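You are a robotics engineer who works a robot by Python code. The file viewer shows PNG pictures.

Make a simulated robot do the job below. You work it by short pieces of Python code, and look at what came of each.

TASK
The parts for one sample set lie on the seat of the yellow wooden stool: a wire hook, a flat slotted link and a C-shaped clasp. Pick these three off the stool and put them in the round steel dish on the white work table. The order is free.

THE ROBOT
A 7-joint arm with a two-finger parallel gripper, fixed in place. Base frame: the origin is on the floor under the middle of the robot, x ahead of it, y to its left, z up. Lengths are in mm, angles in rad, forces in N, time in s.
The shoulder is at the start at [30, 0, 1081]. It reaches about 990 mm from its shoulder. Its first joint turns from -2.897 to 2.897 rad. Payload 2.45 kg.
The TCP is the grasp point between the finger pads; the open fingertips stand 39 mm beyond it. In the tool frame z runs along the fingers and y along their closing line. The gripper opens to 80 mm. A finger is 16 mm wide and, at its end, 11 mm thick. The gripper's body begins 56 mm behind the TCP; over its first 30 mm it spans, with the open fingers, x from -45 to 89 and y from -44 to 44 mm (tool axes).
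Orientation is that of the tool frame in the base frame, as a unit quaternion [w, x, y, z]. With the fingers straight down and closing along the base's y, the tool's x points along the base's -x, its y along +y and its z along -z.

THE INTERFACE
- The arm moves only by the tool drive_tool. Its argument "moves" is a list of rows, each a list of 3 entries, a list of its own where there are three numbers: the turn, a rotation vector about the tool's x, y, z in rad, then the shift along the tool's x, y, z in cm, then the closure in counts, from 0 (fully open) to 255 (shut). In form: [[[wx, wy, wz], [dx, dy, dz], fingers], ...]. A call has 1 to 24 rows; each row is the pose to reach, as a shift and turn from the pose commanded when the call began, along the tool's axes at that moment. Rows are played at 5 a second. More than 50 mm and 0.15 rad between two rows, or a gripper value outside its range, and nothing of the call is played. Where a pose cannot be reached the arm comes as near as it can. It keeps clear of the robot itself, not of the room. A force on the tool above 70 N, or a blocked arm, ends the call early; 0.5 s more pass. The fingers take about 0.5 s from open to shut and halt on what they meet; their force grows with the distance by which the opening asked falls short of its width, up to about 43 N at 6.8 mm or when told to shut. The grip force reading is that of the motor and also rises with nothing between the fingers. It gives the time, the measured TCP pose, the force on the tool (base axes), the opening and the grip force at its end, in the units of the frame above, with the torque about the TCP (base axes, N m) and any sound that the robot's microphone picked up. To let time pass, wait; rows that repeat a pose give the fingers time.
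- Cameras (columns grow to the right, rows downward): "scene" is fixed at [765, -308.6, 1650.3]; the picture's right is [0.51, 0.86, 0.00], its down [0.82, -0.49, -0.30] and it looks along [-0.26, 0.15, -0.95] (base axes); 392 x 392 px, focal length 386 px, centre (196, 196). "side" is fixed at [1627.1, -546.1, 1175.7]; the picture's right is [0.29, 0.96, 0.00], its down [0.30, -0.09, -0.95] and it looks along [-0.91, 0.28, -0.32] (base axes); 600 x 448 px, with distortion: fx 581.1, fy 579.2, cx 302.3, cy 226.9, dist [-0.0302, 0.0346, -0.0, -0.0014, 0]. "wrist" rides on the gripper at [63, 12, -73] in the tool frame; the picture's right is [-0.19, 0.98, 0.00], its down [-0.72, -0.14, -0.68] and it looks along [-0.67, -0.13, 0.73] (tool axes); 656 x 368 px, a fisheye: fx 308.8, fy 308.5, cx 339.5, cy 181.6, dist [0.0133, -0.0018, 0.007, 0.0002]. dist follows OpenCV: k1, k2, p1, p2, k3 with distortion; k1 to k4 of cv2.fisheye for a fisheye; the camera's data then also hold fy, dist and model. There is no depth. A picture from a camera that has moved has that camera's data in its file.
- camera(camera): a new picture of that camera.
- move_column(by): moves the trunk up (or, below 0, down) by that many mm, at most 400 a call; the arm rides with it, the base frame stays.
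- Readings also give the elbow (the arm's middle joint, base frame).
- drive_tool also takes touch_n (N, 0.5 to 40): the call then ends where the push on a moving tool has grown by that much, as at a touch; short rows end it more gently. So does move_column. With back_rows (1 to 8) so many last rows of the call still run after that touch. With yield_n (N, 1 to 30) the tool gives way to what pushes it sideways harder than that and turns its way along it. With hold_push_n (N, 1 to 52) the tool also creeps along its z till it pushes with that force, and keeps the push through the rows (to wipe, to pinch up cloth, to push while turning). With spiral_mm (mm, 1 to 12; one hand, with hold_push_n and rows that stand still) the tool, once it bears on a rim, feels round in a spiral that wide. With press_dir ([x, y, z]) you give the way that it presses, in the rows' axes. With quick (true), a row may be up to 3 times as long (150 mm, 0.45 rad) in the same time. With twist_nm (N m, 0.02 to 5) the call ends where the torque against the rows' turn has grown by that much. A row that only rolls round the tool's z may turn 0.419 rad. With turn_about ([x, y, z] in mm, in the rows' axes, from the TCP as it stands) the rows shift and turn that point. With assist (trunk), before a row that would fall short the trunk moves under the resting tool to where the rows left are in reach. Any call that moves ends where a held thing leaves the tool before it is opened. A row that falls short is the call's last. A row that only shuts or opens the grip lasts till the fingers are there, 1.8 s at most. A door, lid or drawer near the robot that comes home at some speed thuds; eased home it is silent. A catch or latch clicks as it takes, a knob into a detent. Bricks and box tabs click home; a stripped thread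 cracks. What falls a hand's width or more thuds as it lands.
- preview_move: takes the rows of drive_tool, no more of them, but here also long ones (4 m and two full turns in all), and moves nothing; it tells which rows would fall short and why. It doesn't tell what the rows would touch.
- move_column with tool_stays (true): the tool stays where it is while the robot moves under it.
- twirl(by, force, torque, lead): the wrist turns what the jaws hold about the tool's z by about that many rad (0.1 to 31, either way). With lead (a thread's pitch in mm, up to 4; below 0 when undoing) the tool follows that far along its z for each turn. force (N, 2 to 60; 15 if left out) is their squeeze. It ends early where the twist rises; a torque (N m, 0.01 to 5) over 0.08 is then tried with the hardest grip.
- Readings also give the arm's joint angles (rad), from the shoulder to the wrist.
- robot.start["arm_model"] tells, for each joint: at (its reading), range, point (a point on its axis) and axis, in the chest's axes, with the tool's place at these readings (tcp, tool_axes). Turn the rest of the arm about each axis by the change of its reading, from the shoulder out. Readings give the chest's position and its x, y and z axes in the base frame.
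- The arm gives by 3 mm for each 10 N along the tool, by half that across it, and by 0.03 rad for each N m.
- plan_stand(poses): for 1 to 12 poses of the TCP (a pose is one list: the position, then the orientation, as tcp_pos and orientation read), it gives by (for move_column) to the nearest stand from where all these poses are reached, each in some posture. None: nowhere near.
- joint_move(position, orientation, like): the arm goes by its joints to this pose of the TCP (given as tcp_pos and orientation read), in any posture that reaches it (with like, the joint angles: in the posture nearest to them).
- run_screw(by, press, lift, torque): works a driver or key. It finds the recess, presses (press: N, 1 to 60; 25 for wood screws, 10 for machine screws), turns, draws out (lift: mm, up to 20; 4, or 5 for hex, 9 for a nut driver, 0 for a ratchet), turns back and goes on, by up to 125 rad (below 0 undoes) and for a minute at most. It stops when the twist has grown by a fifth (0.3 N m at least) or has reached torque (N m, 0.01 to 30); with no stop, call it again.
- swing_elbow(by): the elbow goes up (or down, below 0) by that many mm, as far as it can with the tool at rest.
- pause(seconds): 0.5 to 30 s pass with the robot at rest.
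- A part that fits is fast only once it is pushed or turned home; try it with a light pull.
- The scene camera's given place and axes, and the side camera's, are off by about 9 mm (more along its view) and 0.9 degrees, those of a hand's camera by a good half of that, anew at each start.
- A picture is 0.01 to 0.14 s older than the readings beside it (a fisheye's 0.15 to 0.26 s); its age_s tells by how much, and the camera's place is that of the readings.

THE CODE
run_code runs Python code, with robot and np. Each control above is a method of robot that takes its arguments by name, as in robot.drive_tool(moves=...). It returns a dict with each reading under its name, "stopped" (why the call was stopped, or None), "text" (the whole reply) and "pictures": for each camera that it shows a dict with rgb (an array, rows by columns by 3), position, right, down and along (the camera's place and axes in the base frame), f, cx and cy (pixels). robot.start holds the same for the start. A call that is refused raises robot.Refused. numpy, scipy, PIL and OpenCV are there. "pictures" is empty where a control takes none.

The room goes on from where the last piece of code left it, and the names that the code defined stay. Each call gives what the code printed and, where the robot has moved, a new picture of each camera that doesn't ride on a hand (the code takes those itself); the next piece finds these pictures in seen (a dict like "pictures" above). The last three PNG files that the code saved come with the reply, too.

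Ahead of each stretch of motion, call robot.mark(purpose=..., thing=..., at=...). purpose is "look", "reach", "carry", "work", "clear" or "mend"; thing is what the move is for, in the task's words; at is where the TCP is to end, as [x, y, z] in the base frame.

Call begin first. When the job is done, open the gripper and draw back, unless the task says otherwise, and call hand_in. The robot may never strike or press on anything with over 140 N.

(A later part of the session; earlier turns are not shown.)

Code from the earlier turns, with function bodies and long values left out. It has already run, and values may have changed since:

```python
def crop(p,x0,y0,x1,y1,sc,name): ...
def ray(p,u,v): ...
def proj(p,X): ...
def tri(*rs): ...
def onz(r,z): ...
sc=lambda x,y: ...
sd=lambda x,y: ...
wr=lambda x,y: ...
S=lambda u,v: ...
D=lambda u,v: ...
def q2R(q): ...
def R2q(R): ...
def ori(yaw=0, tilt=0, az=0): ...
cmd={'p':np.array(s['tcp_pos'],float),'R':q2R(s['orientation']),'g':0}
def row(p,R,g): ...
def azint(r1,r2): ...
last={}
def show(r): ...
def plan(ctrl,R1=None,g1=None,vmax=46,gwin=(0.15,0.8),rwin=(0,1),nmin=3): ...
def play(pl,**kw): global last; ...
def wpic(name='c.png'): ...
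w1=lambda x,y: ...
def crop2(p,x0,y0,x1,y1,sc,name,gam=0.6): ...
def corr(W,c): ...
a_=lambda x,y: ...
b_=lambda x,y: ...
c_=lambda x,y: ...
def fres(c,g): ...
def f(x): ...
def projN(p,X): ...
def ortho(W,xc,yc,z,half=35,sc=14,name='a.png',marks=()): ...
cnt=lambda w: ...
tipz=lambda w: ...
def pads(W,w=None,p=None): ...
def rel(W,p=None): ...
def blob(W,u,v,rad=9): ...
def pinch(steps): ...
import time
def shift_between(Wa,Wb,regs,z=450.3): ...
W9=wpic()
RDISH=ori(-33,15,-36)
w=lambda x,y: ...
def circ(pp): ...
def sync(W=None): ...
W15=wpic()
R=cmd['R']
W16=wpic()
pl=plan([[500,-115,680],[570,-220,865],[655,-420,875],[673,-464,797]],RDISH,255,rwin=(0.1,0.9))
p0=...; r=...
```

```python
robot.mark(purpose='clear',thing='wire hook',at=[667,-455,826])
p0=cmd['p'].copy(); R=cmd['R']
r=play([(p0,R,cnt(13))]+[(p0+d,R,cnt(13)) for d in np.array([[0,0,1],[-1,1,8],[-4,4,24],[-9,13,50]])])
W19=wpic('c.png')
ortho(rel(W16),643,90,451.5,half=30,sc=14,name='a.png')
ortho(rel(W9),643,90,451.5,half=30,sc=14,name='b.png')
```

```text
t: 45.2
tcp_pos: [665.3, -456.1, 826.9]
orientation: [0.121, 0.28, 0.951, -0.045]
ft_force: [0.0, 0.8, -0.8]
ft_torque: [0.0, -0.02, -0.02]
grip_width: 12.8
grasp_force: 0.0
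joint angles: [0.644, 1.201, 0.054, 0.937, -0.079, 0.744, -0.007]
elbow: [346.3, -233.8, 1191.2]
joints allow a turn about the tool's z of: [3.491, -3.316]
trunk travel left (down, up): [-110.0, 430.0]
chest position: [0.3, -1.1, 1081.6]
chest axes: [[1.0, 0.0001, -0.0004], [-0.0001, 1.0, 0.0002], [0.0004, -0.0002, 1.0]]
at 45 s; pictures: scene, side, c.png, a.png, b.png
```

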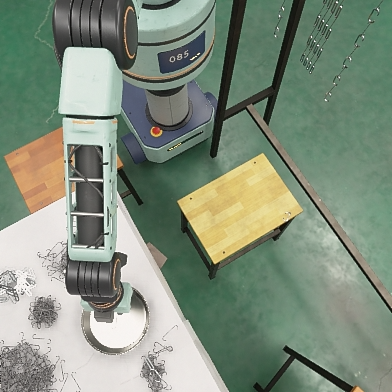

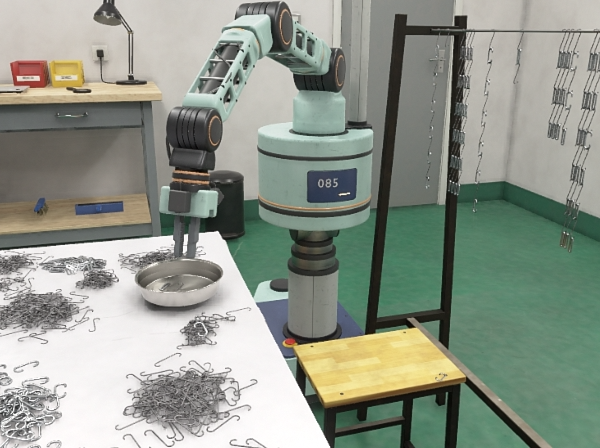

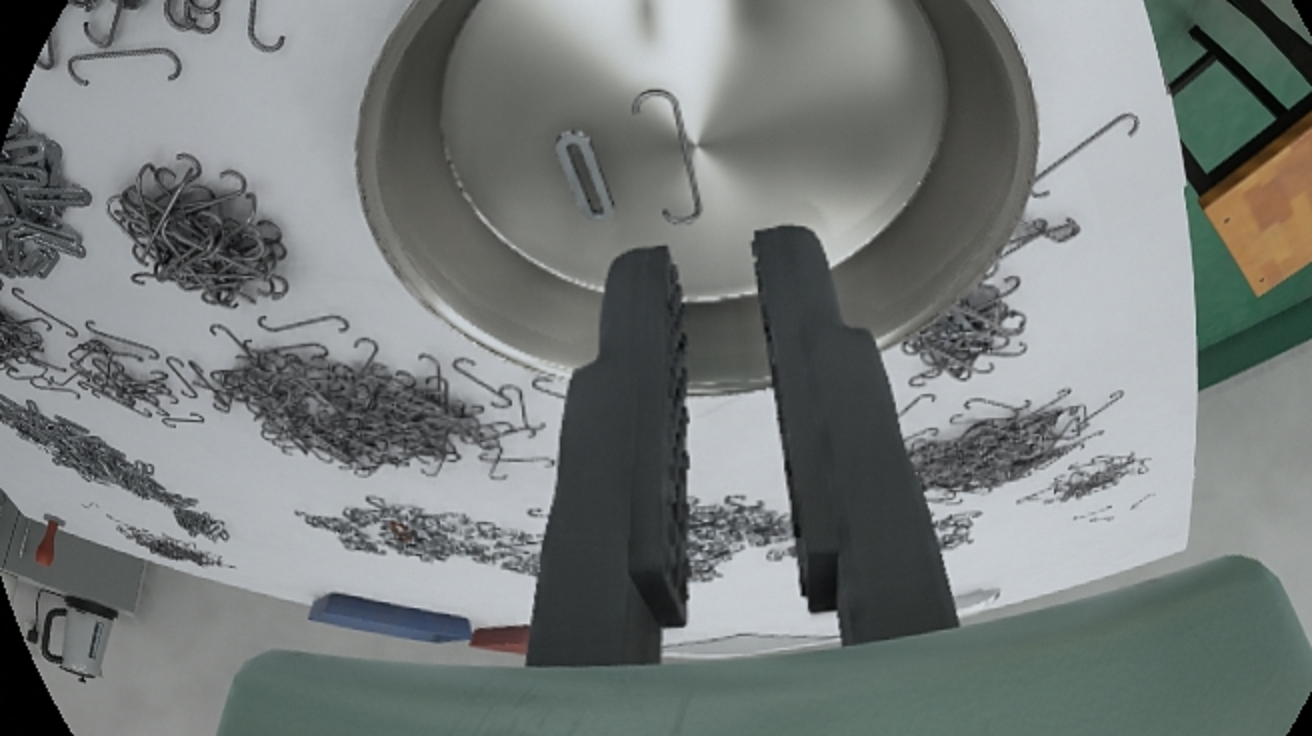

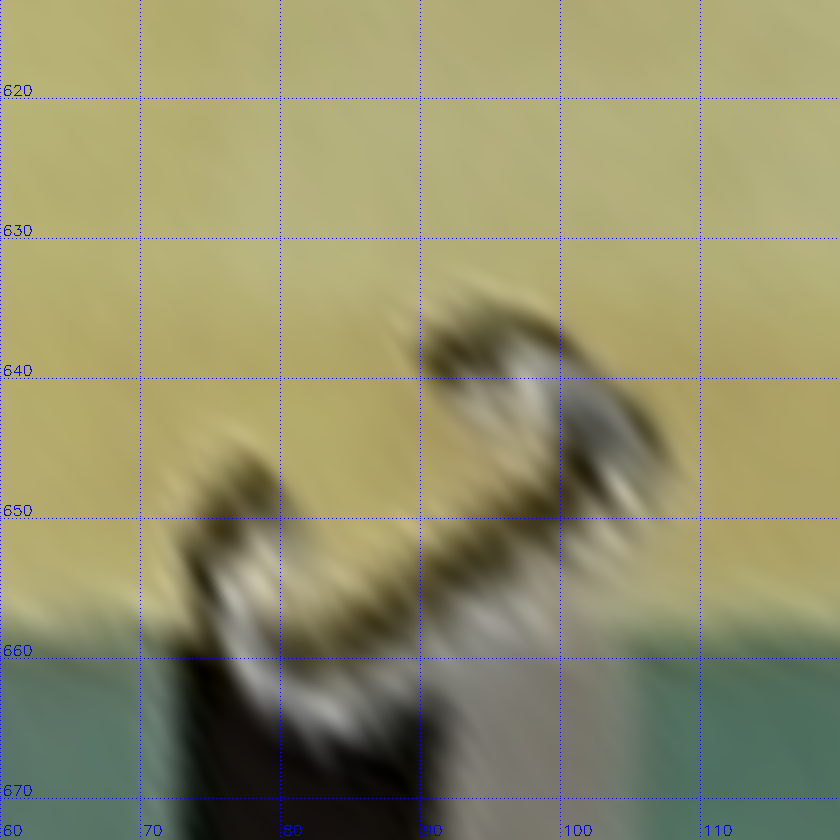

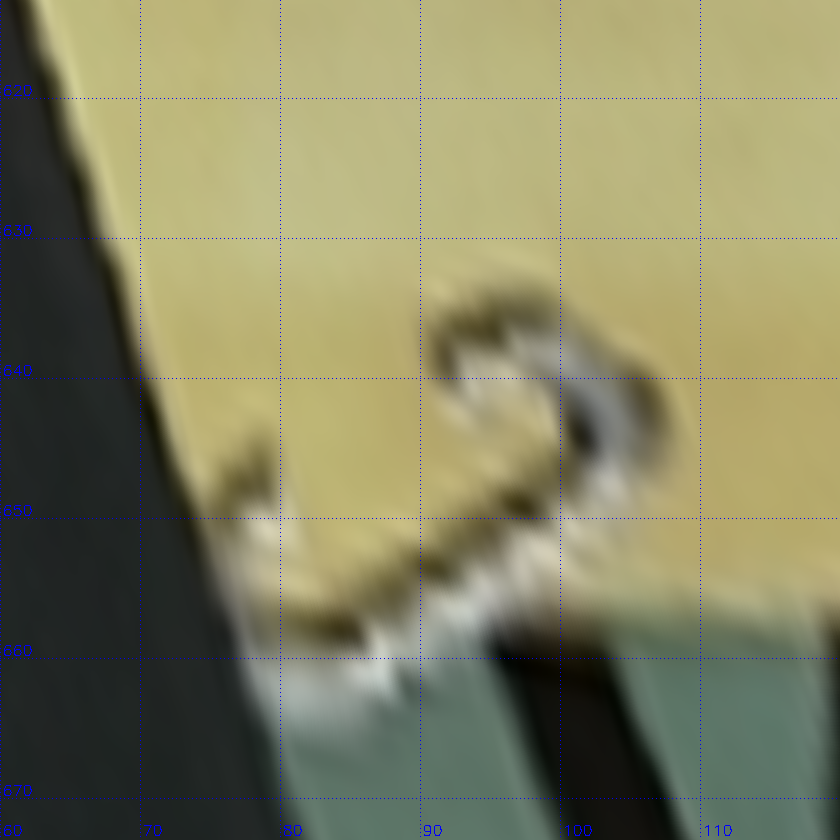

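```python
robot.mark(purpose='reach',thing='C-shaped clasp',at=[644,89,475])
cmd['p']=(cmd['p']+np.array(last['tcp_pos']))/2
pl=plan([[655,-400,880],[630,-170,860],[638,65,700],[643,88,513]],ori(34),None,rwin=(0.05,0.9))
pl=[(p,R,cnt(13) if i<7 else cnt(44)) for i,(p,R,g) in enumerate(pl)]
pl+=[(pl[-1][0]-[0,0,4],)+pl[-1][1:],(pl[-1][0]-[0,0,5],)+pl[-1][1:]]
print(np.array([x[0] for x in pl]).round(0))
t=robot.preview_move(moves=[row(*x) for x in pl]+[row([646,90,470],ori(34),cnt(44))])['text']; print(len(pl),t)
if t.startswith('every'):
    r=play(pl)
    time.sleep(0.3)
    W20=wpic(); ortho(rel(W20),643,90,451.5,half=35,sc=14,name='a.png',marks=pads(W20)); crop2(W20,280,50,440,160,8,'b.png',1)
```

```text
[[ 664. -443.  837.]
 [ 659. -414.  854.]
 [ 653. -373.  867.]
 [ 648. -330.  871.]
 [ 643. -287.  870.]
 [ 639. -244.  864.]
 [ 636. -202.  854.]
 [ 634. -161.  839.]
 [ 633. -122.  821.]
 [ 633.  -84.  800.]
 [ 634.  -47.  776.]
 [ 635.  -14.  748.]
 [ 637.   15.  715.]
 [ 638.   38.  679.]
 [ 639.   57.  639.]
 [ 641.   71.  598.]
 [ 642.   81.  556.]
 [ 643.   86.  527.]
 [ 643.   88.  513.]
 [ 643.   88.  509.]
 [ 643.   88.  508.]]
21 every row is in reach
t: 49.7
tcp_pos: [643.4, 86.6, 508.0]
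orientation: [-0.001, -0.292, 0.956, -0.003]
ft_force: [-0.5, -1.3, 0.0]
ft_torque: [0.0, -0.03, 0.03]
grip_width: 44.2
grasp_force: 0.2
joint angles: [-0.03, 1.625, 0.204, 1.026, -0.424, 0.531, -0.202]
elbow: [430.6, 19.9, 1016.2]
joints allow a turn about the tool's z of: [4.014, -3.142]
trunk travel left (down, up): [-110.0, 430.0]
chest position: [-0.1, -0.0, 1077.6]
chest axes: [[1.0, 0.0001, -0.0004], [-0.0001, 1.0, 0.0], [0.0004, 0.0, 1.0]]
at 50 s; pictures: scene, side, c.png, a.png, b.png
```

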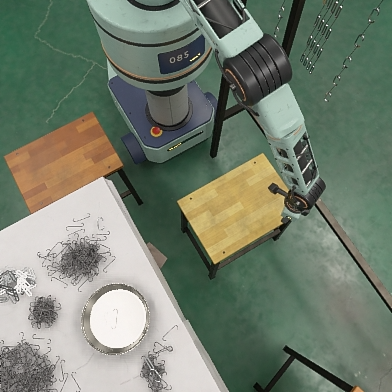

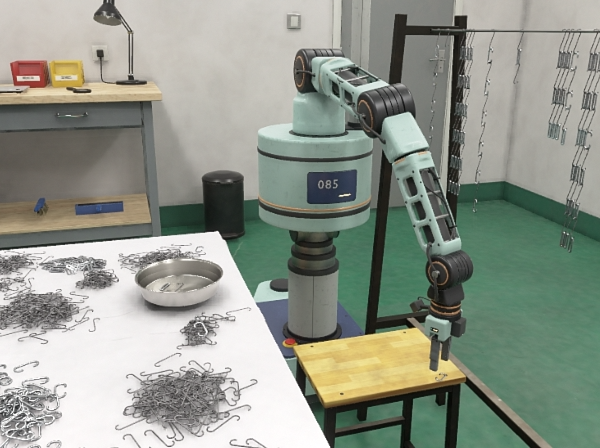

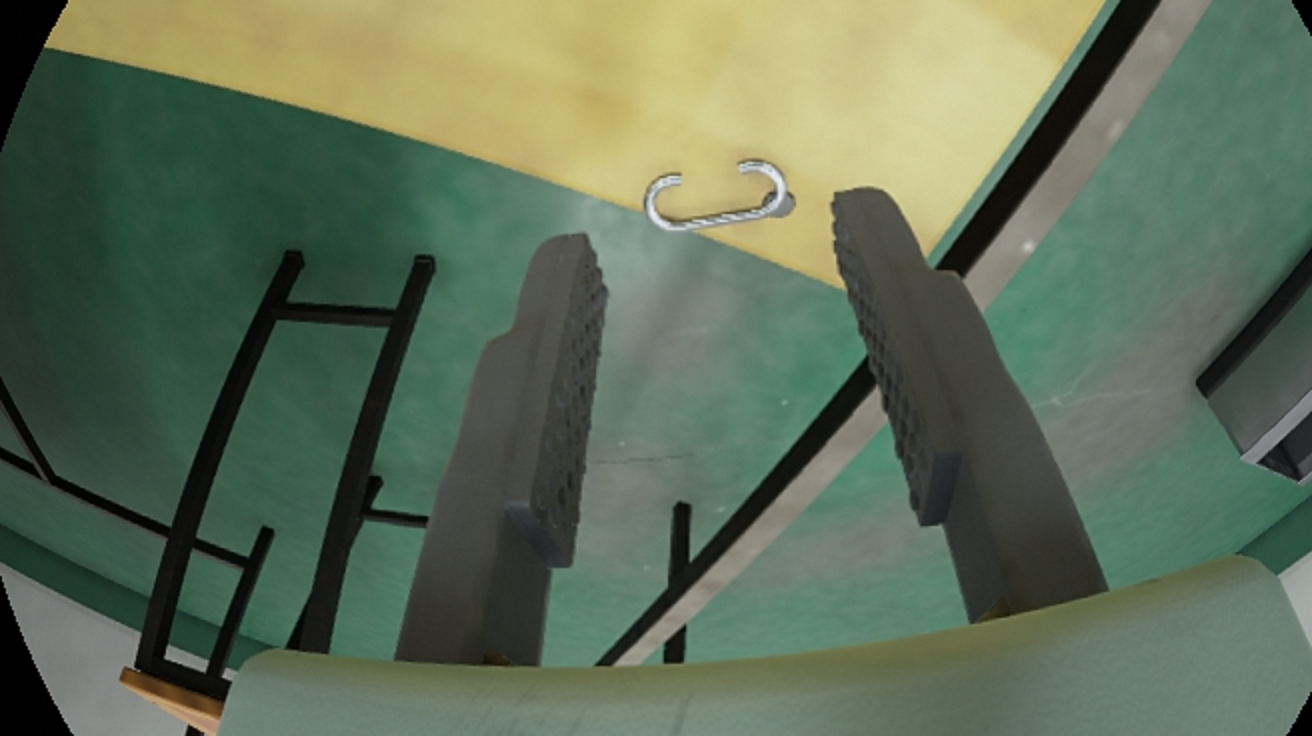

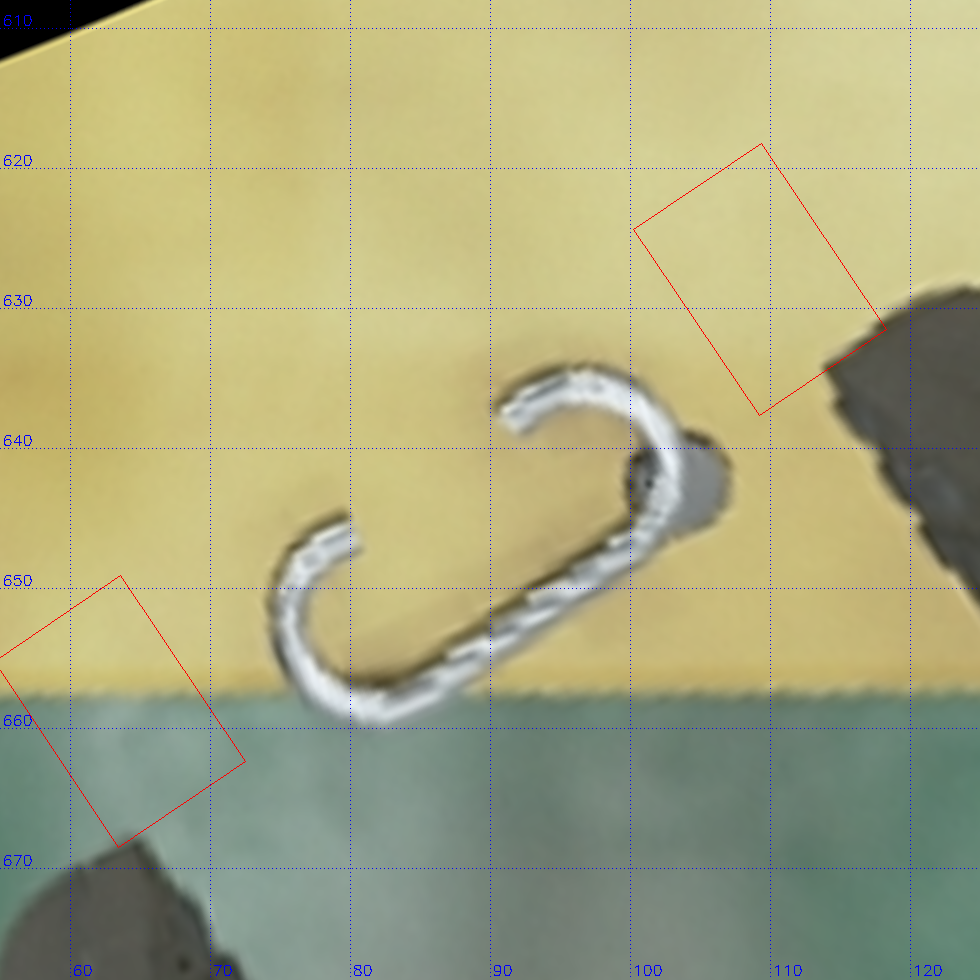

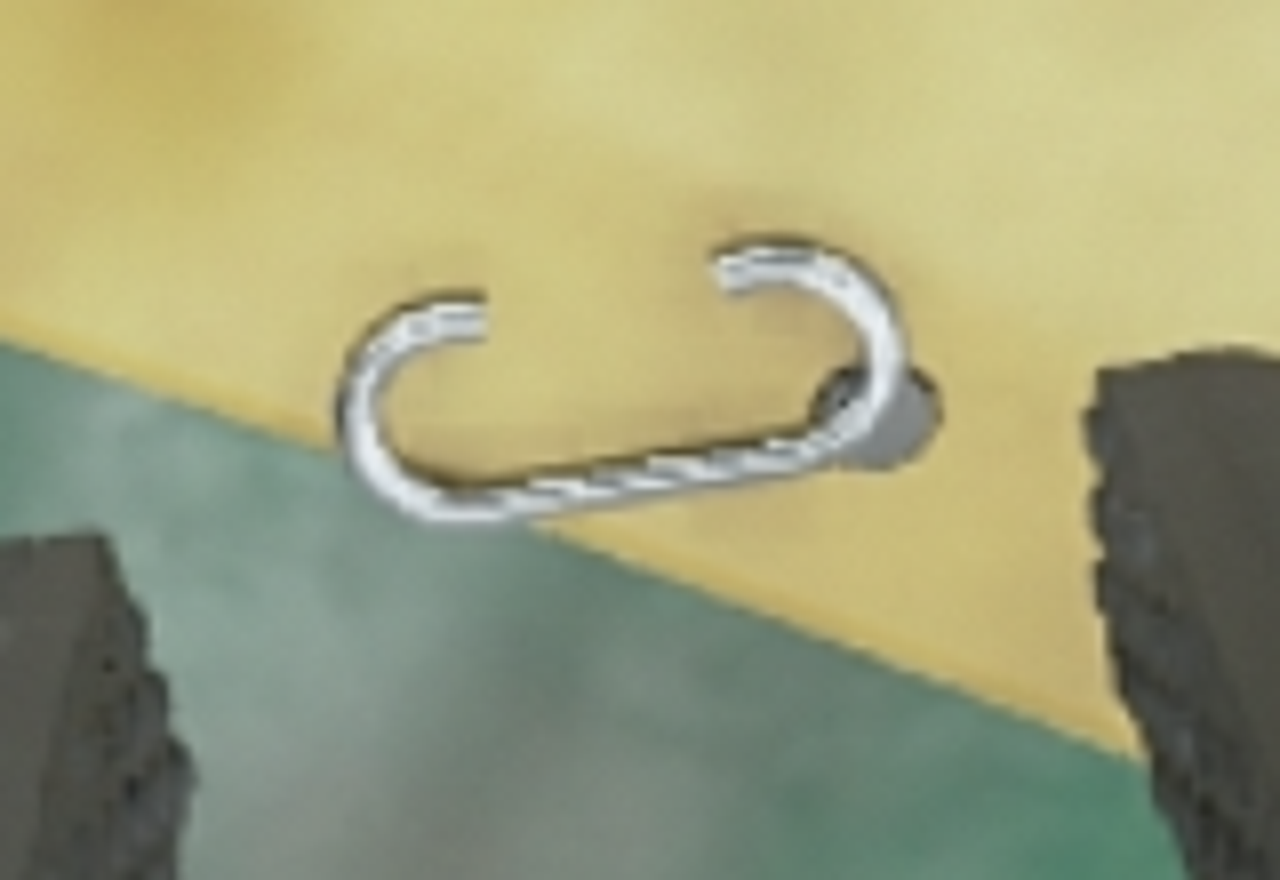

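```python
R=ori(34)
r=play([(np.array(p,float),R,cnt(40.8)) for p in([644,89.5,502],[644.9,90.8,494],[644.9,90.8,488],[644.9,90.8,485],[644.9,90.8,484])])
time.sleep(0.3)
W21=wpic(); ortho(rel(W21),643,90,451.7,half=35,sc=14,name='a.png',marks=pads(W21))
```

```text
t: 51.1
tcp_pos: [644.1, 88.5, 482.5]
orientation: [-0.001, -0.292, 0.956, -0.003]
ft_force: [-0.2, 0.3, -0.3]
ft_torque: [0.0, -0.01, -0.01]
grip_width: 40.7
grasp_force: 0.0
joint angles: [-0.038, 1.702, 0.213, 0.922, -0.421, 0.557, -0.22]
elbow: [427.6, 23.1, 986.4]
joints allow a turn about the tool's z of: [3.84, -2.967]
trunk travel left (down, up): [-110.0, 430.0]
chest position: [-0.1, 0.1, 1077.6]
chest axes: [[1.0, 0.0001, -0.0004], [-0.0001, 1.0, 0.0], [0.0004, 0.0, 1.0]]
at 51 s; pictures: scene, side, c.png, a.png
```

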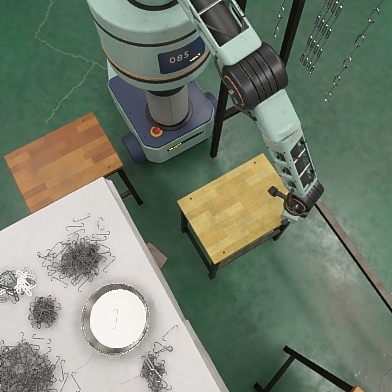

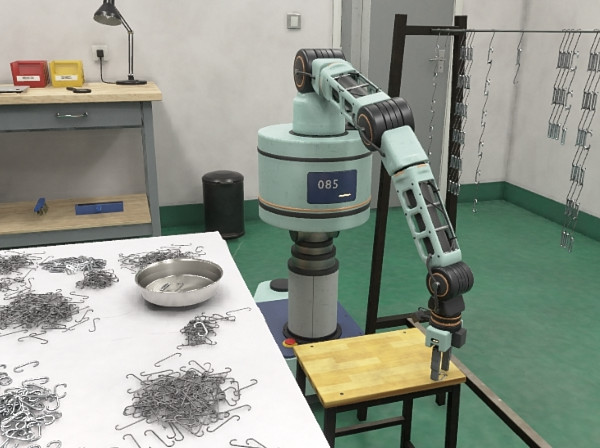

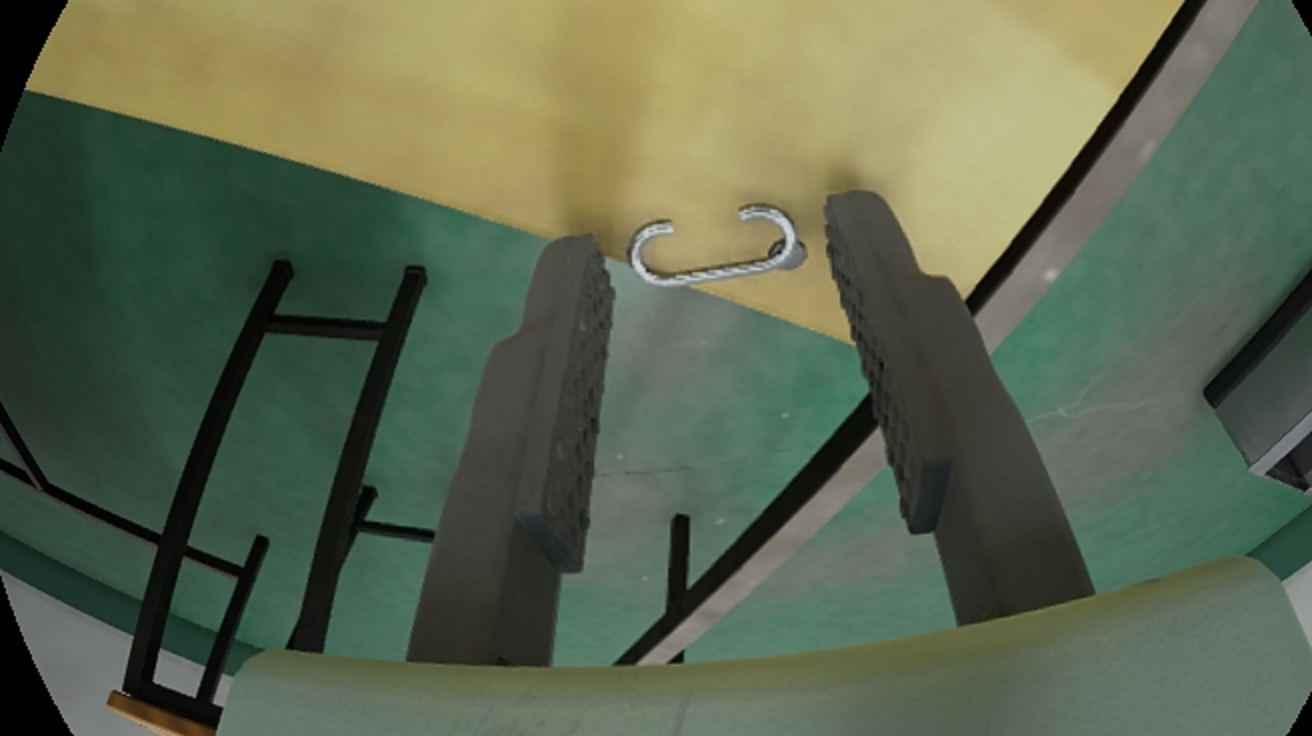

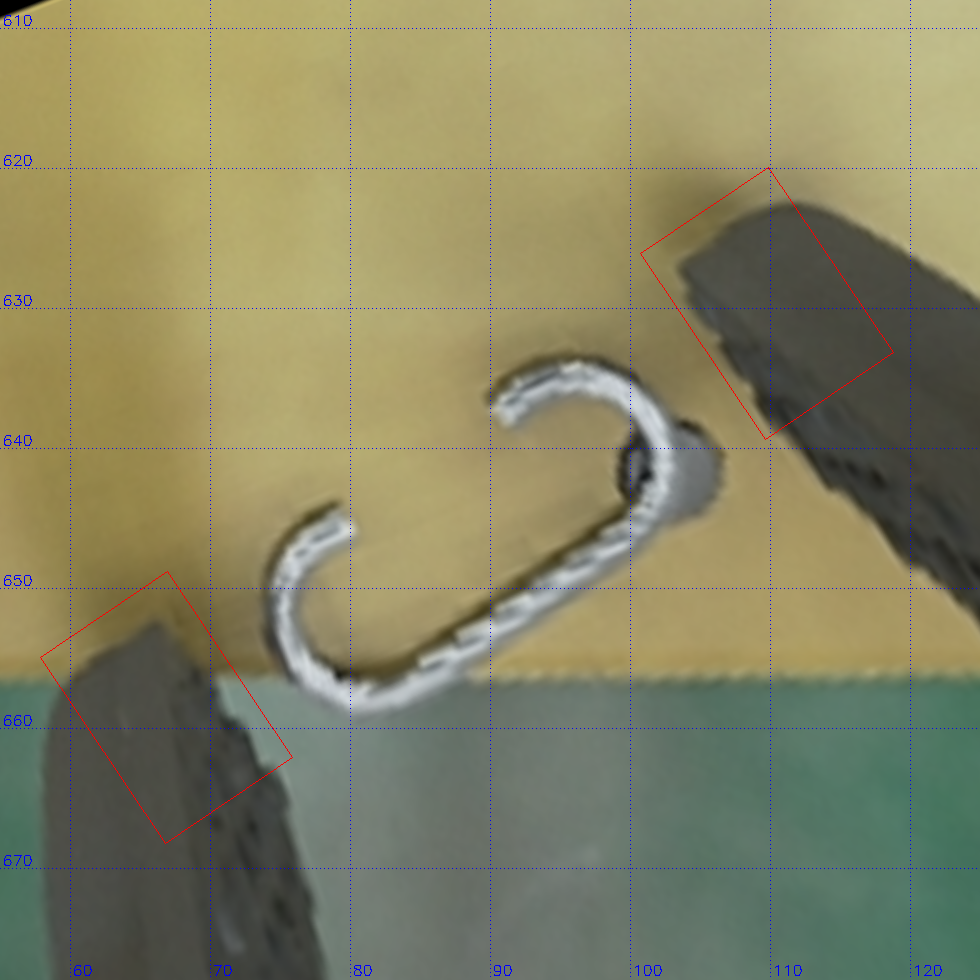

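```python
R=cmd['R']; g=cmd['g']
r=play([(np.array([645.0,91.0,z]),R,g) for z in np.arange(482,469,-1.4)],touch_n=2.5)
zt=r['tcp_pos'][2]-tipz(r['grip_width']); print('seat',zt)
W22=wpic(); ortho(rel(W22),643,90,zt+1.4,half=35,sc=14,name='a.png',marks=pads(W22))
if r['stopped'] and 447<zt<451.7:
    r=pinch([(2.6,40.8),(5.0,40.8),(5.2,0),(5.2,0)])
    time.sleep(0.3)
    W23=wpic(); ortho(rel(W23),643,90,zt+1.4,half=35,sc=14,name='b.png',marks=pads(W23))
```

```text
t: 52.9
tcp_pos: [644.2, 88.8, 477.3]
orientation: [-0.002, -0.292, 0.956, -0.003]
ft_force: [-0.2, -0.8, 0.0]
ft_torque: [0.03, -0.02, 0.01]
grip_width: 40.7
grasp_force: 0.1
joint angles: [-0.04, 1.719, 0.215, 0.899, -0.419, 0.562, -0.223]
elbow: [425.7, 22.5, 978.6]
joints allow a turn about the tool's z of: [3.84, -2.967]
trunk travel left (down, up): [-106.0, 434.0]
chest position: [-0.2, 0.1, 1077.6]
chest axes: [[1.0, 0.0001, -0.0004], [-0.0001, 1.0, -0.0001], [0.0004, 0.0001, 1.0]]
stopped in row 6: the force on the tool changed by as much as was asked; the commanded pose now lies on the row's line, as far along as the tool got
seat 450.52230000000003
t: 54.4
tcp_pos: [646.0, 89.4, 474.1]
orientation: [-0.001, -0.293, 0.956, 0.0]
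ft_force: [-0.4, -1.1, 6.4]
ft_torque: [0.03, 0.02, 0.02]
grip_width: 33.2
grasp_force: 43.0
joint angles: [-0.037, 1.731, 0.222, 0.88, -0.417, 0.569, -0.234]
elbow: [424.0, 22.4, 973.1]
joints allow a turn about the tool's z of: [3.84, -2.967]
trunk travel left (down, up): [-106.0, 434.0]
chest position: [-0.5, -0.0, 1077.7]
chest axes: [[1.0, 0.0, 0.0], [0.0, 1.0, 0.0], [0.0, 0.0, 1.0]]
at 54 s; pictures: scene, side, a.png, c.png, b.png
```

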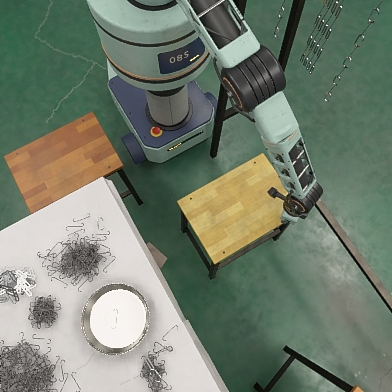

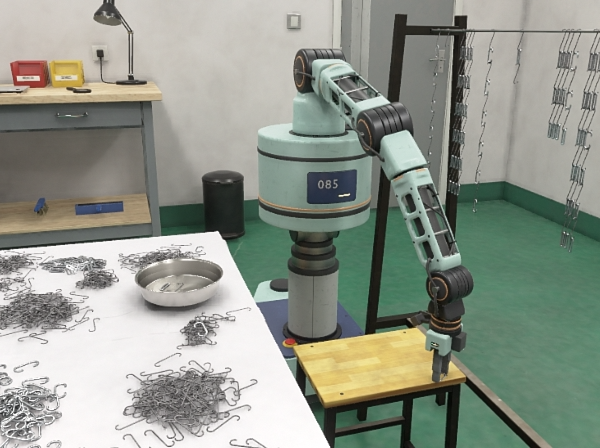

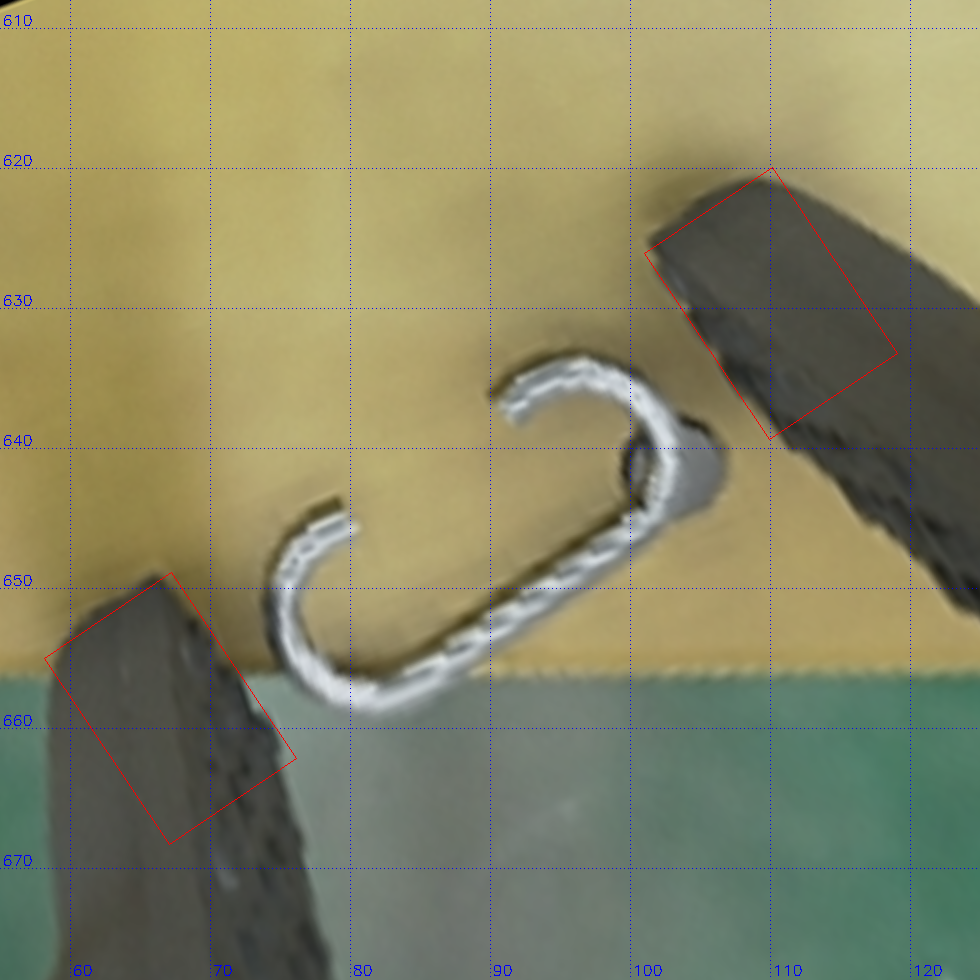

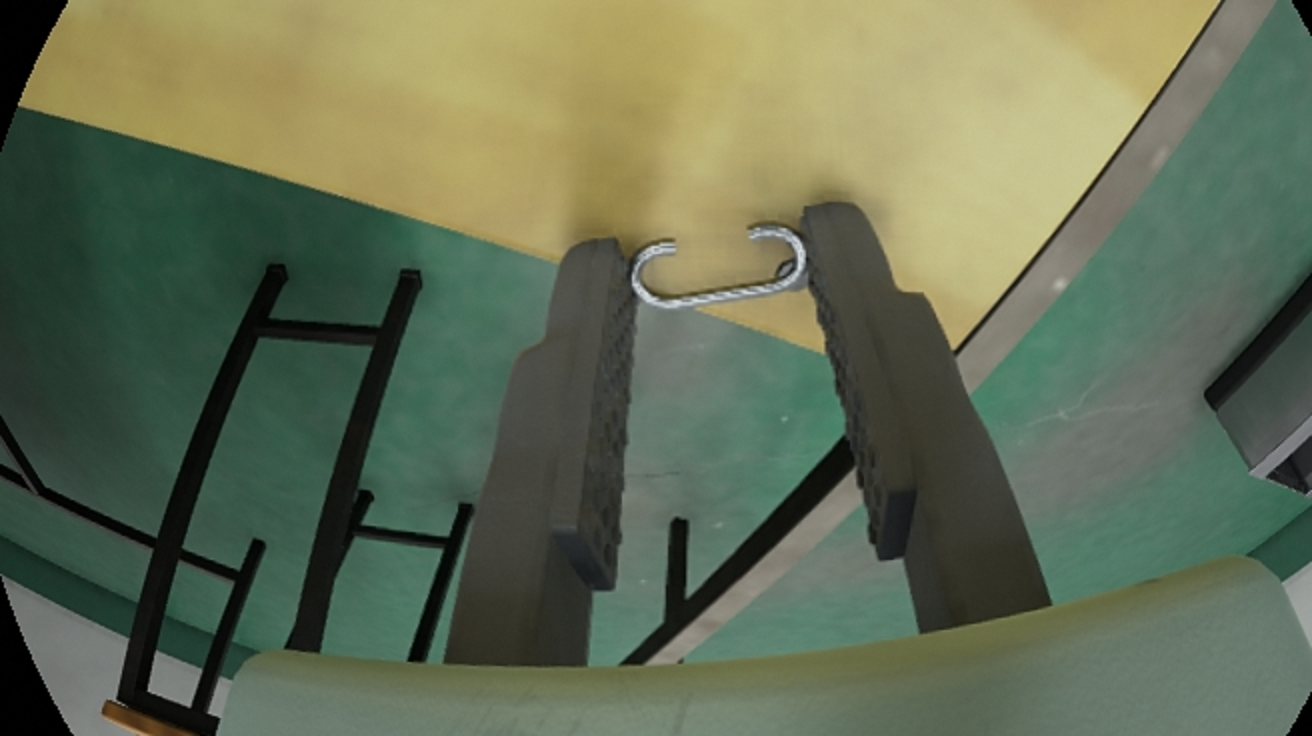

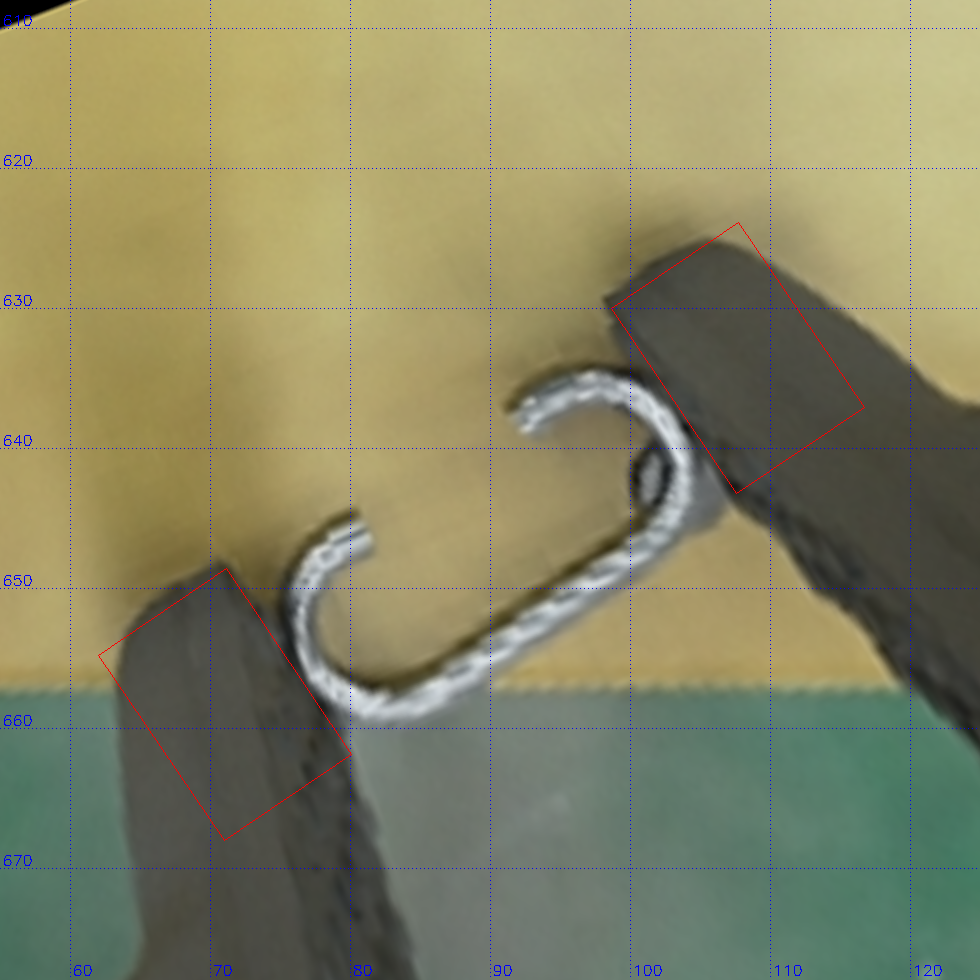

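```python
robot.mark(purpose='carry',thing='C-shaped clasp',at=[679,-446,787])
p0=cmd['p'].copy(); R=cmd['R']
r=play([(p0+d,R,255) for d in np.array([[0,0,3],[-0.5,0,8],[-4,-2,17],[-11,-6,30],[-18,-11,42]])])
time.sleep(0.3)
W24=wpic(); crop2(W24,280,60,460,200,7,'b.png',1)
RD2=ori(45,10,-36)
pl=plan([[605,20,690],[605,-170,865],[660,-400,885],[676,-443,810]],RD2,255,rwin=(0.1,0.85))
print(np.array([x[0] for x in pl]).round(0))
print(len(pl),robot.preview_move(moves=[row(*x) for x in pl]+[row([681,-448,785],RD2,255)])['text'])
```

```text
t: 55.9
tcp_pos: [626.4, 75.5, 512.0]
orientation: [-0.002, -0.293, 0.956, 0.0]
ft_force: [-0.6, 0.4, 0.2]
ft_torque: [0.0, 0.0, 0.01]
grip_width: 33.2
grasp_force: 43.1
joint angles: [-0.017, 1.581, 0.187, 1.126, -0.424, 0.473, -0.197]
elbow: [433.5, 12.7, 1035.9]
joints allow a turn about the tool's z of: [4.014, -3.142]
trunk travel left (down, up): [-106.0, 434.0]
chest position: [-0.1, 0.1, 1077.6]
chest axes: [[1.0, 0.0001, -0.0004], [-0.0001, 1.0, 0.0], [0.0004, 0.0, 1.0]]
[[ 624.   72.  531.]
 [ 621.   60.  563.]
 [ 616.   43.  605.]
 [ 612.   23.  645.]
 [ 609.    1.  685.]
 [ 607.  -25.  722.]
 [ 605.  -54.  757.]
 [ 605.  -87.  788.]
 [ 607. -123.  816.]
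 [ 610. -162.  839.]
 [ 616. -203.  857.]
 [ 624. -246.  869.]
 [ 634. -290.  875.]
 [ 644. -334.  875.]
 [ 656. -377.  866.]
 [ 667. -415.  844.]
 [ 673. -435.  822.]
 [ 676. -443.  810.]]
18 every row is in reach
at 56 s; pictures: scene, side, c.png, b.png
```

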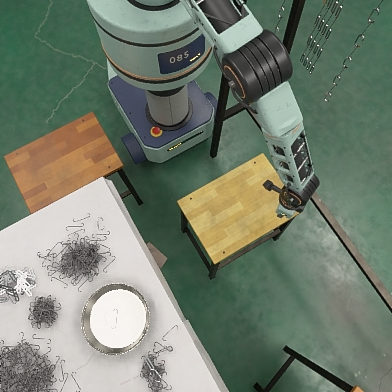

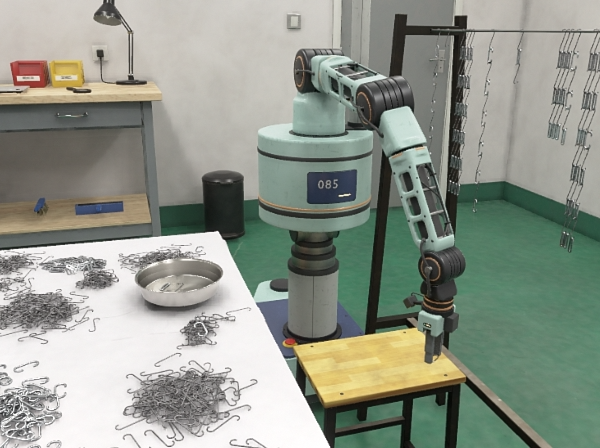

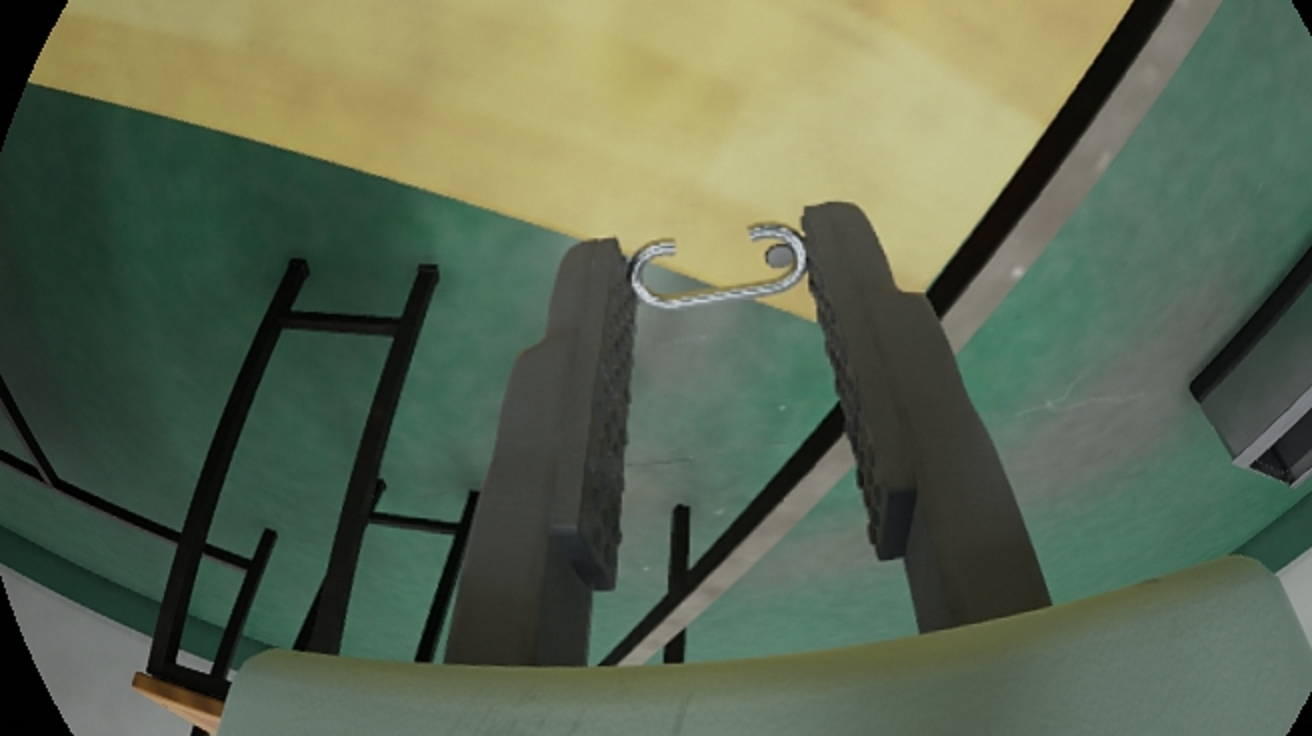

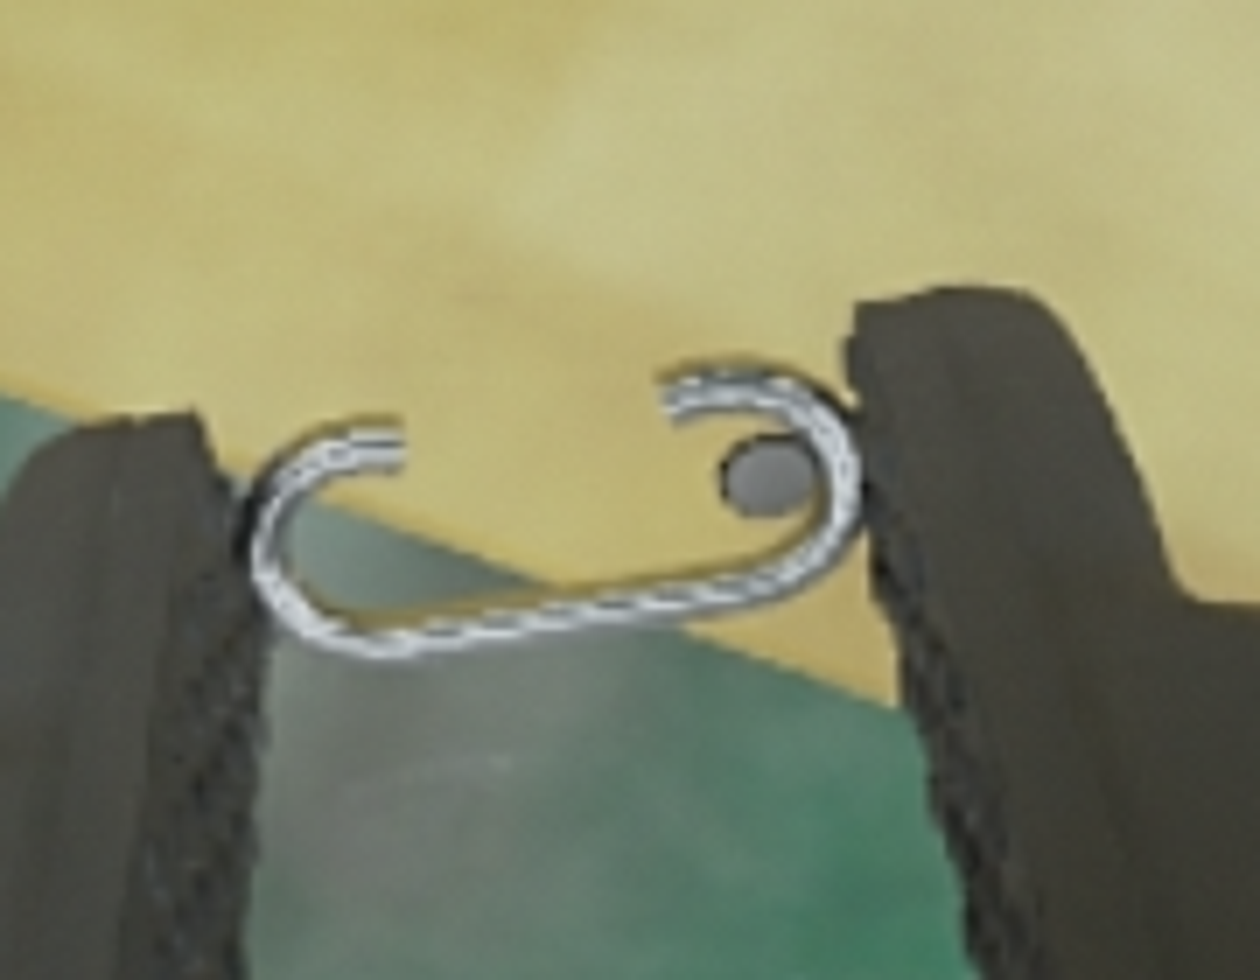

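```python
r=play(pl)
time.sleep(0.3)
W25=wpic(); ortho(rel(W25),678,-465,755,half=80,sc=6,name='a.png',marks=pads(W25,40,np.array([679,-446,787.])))
```

```text
t: 60.0
tcp_pos: [676.1, -445.0, 805.7]
orientation: [0.047, -0.381, 0.921, -0.07]
ft_force: [-0.1, 0.4, 0.6]
ft_torque: [0.03, -0.01, 0.03]
grip_width: 33.2
grasp_force: 43.4
joint angles: [0.745, 1.326, 0.401, 0.764, -0.468, 0.944, -1.206]
elbow: [338.6, -259.8, 1141.3]
joints allow a turn about the tool's z of: [4.538, -1.92]
trunk travel left (down, up): [-106.0, 434.0]
chest position: [-0.2, -0.1, 1077.5]
chest axes: [[1.0, 0.0001, -0.0003], [-0.0001, 1.0, 0.0001], [0.0003, -0.0001, 1.0]]
at 60 s; pictures: scene, side, c.png, a.png
```

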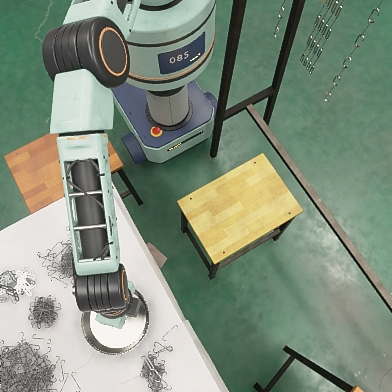

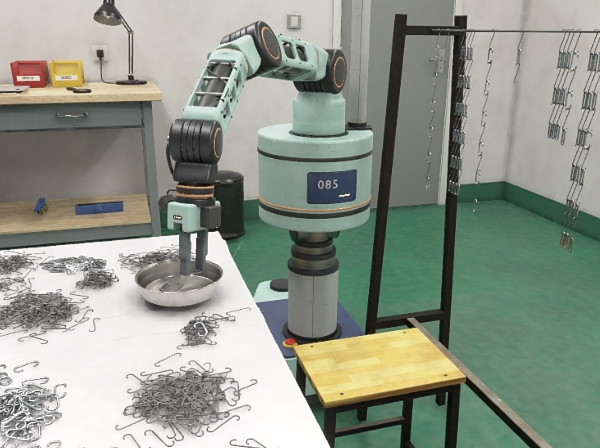

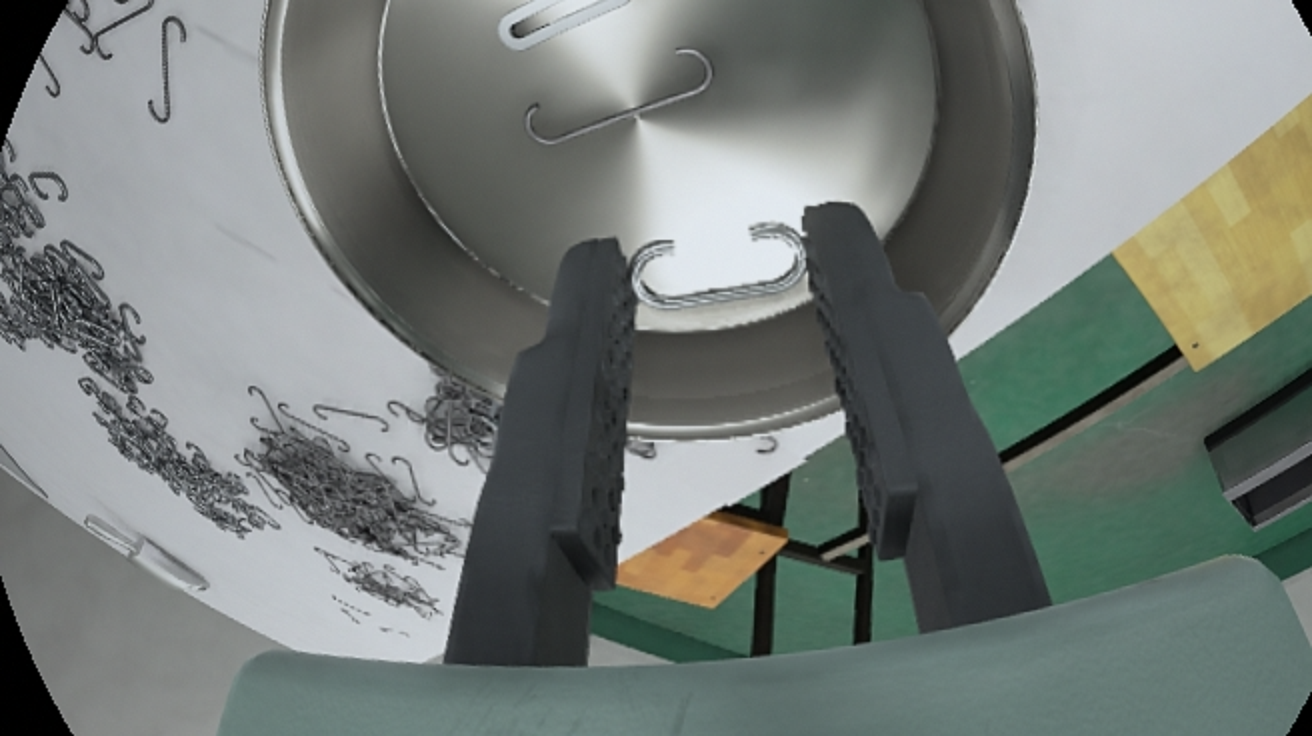

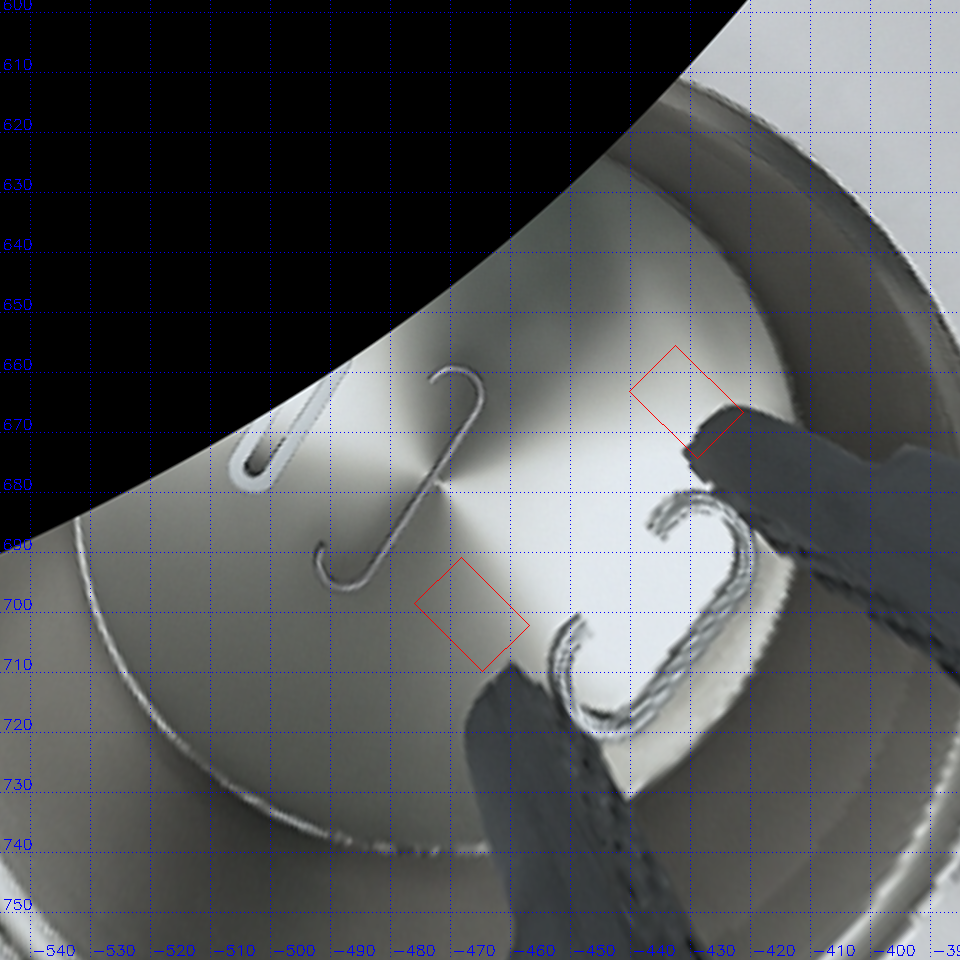

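```python
cmd['p']=np.array(last['tcp_pos'],float)+(W25['position']-rel(W25)['position'])/2
p0=cmd['p'].copy(); p1=np.array([679,-446,786.8])
r=play([(p0+(p1-p0)*u,RD2,255) for u in (.25,.5,.72,.88,1)],touch_n=2.5)
if r['tcp_pos'][2]<791 and r['grip_width']>30:
    robot.mark(purpose='clear',thing='C-shaped clasp',at=[630,-430,900])
    p0=cmd['p'].copy()+([0,0,3] if r['stopped'] else [0,0,0]); R=cmd['R']
    r=play([(p0,R,cnt(40))]+[(p0+d,R,cnt(w)) for d,w in zip(np.array([[0,0,1],[-0.5,0,8],[-3,1,24],[-10,3,50],[-24,7,80],[-40,13,103],[-49,16,113]]),[40,40,40,40,80,80,80])])
time.sleep(0.5)
W26=wpic()
```

```text
t: 61.5
tcp_pos: [678.6, -446.1, 786.5]
orientation: [0.047, -0.38, 0.921, -0.07]
ft_force: [0.4, 0.1, -0.3]
ft_torque: [-0.01, 0.02, 0.01]
grip_width: 33.2
grasp_force: 43.0
joint angles: [0.737, 1.37, 0.398, 0.721, -0.468, 0.941, -1.215]
elbow: [338.5, -262.6, 1124.3]
joints allow a turn about the tool's z of: [4.538, -1.92]
trunk travel left (down, up): [-106.0, 434.0]
chest position: [-0.1, -0.2, 1077.5]
chest axes: [[1.0, 0.0001, -0.0004], [-0.0001, 1.0, 0.0002], [0.0004, -0.0002, 1.0]]
t: 64.0
tcp_pos: [629.2, -430.6, 902.3]
orientation: [0.046, -0.38, 0.921, -0.072]
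ft_force: [1.0, 0.3, 0.6]
ft_torque: [-0.04, 0.01, 0.01]
grip_width: 79.1
grasp_force: 0.0
joint angles: [0.826, 1.038, 0.405, 1.11, -0.438, 0.899, -1.171]
elbow: [290.0, -261.4, 1251.0]
joints allow a turn about the tool's z of: [4.887, -2.094]
trunk travel left (down, up): [-106.0, 434.0]
chest position: [-0.2, -0.0, 1077.5]
chest axes: [[1.0, 0.0001, -0.0003], [-0.0001, 1.0, 0.0], [0.0003, 0.0, 1.0]]
at 64 s; pictures: scene, side, c.png
```

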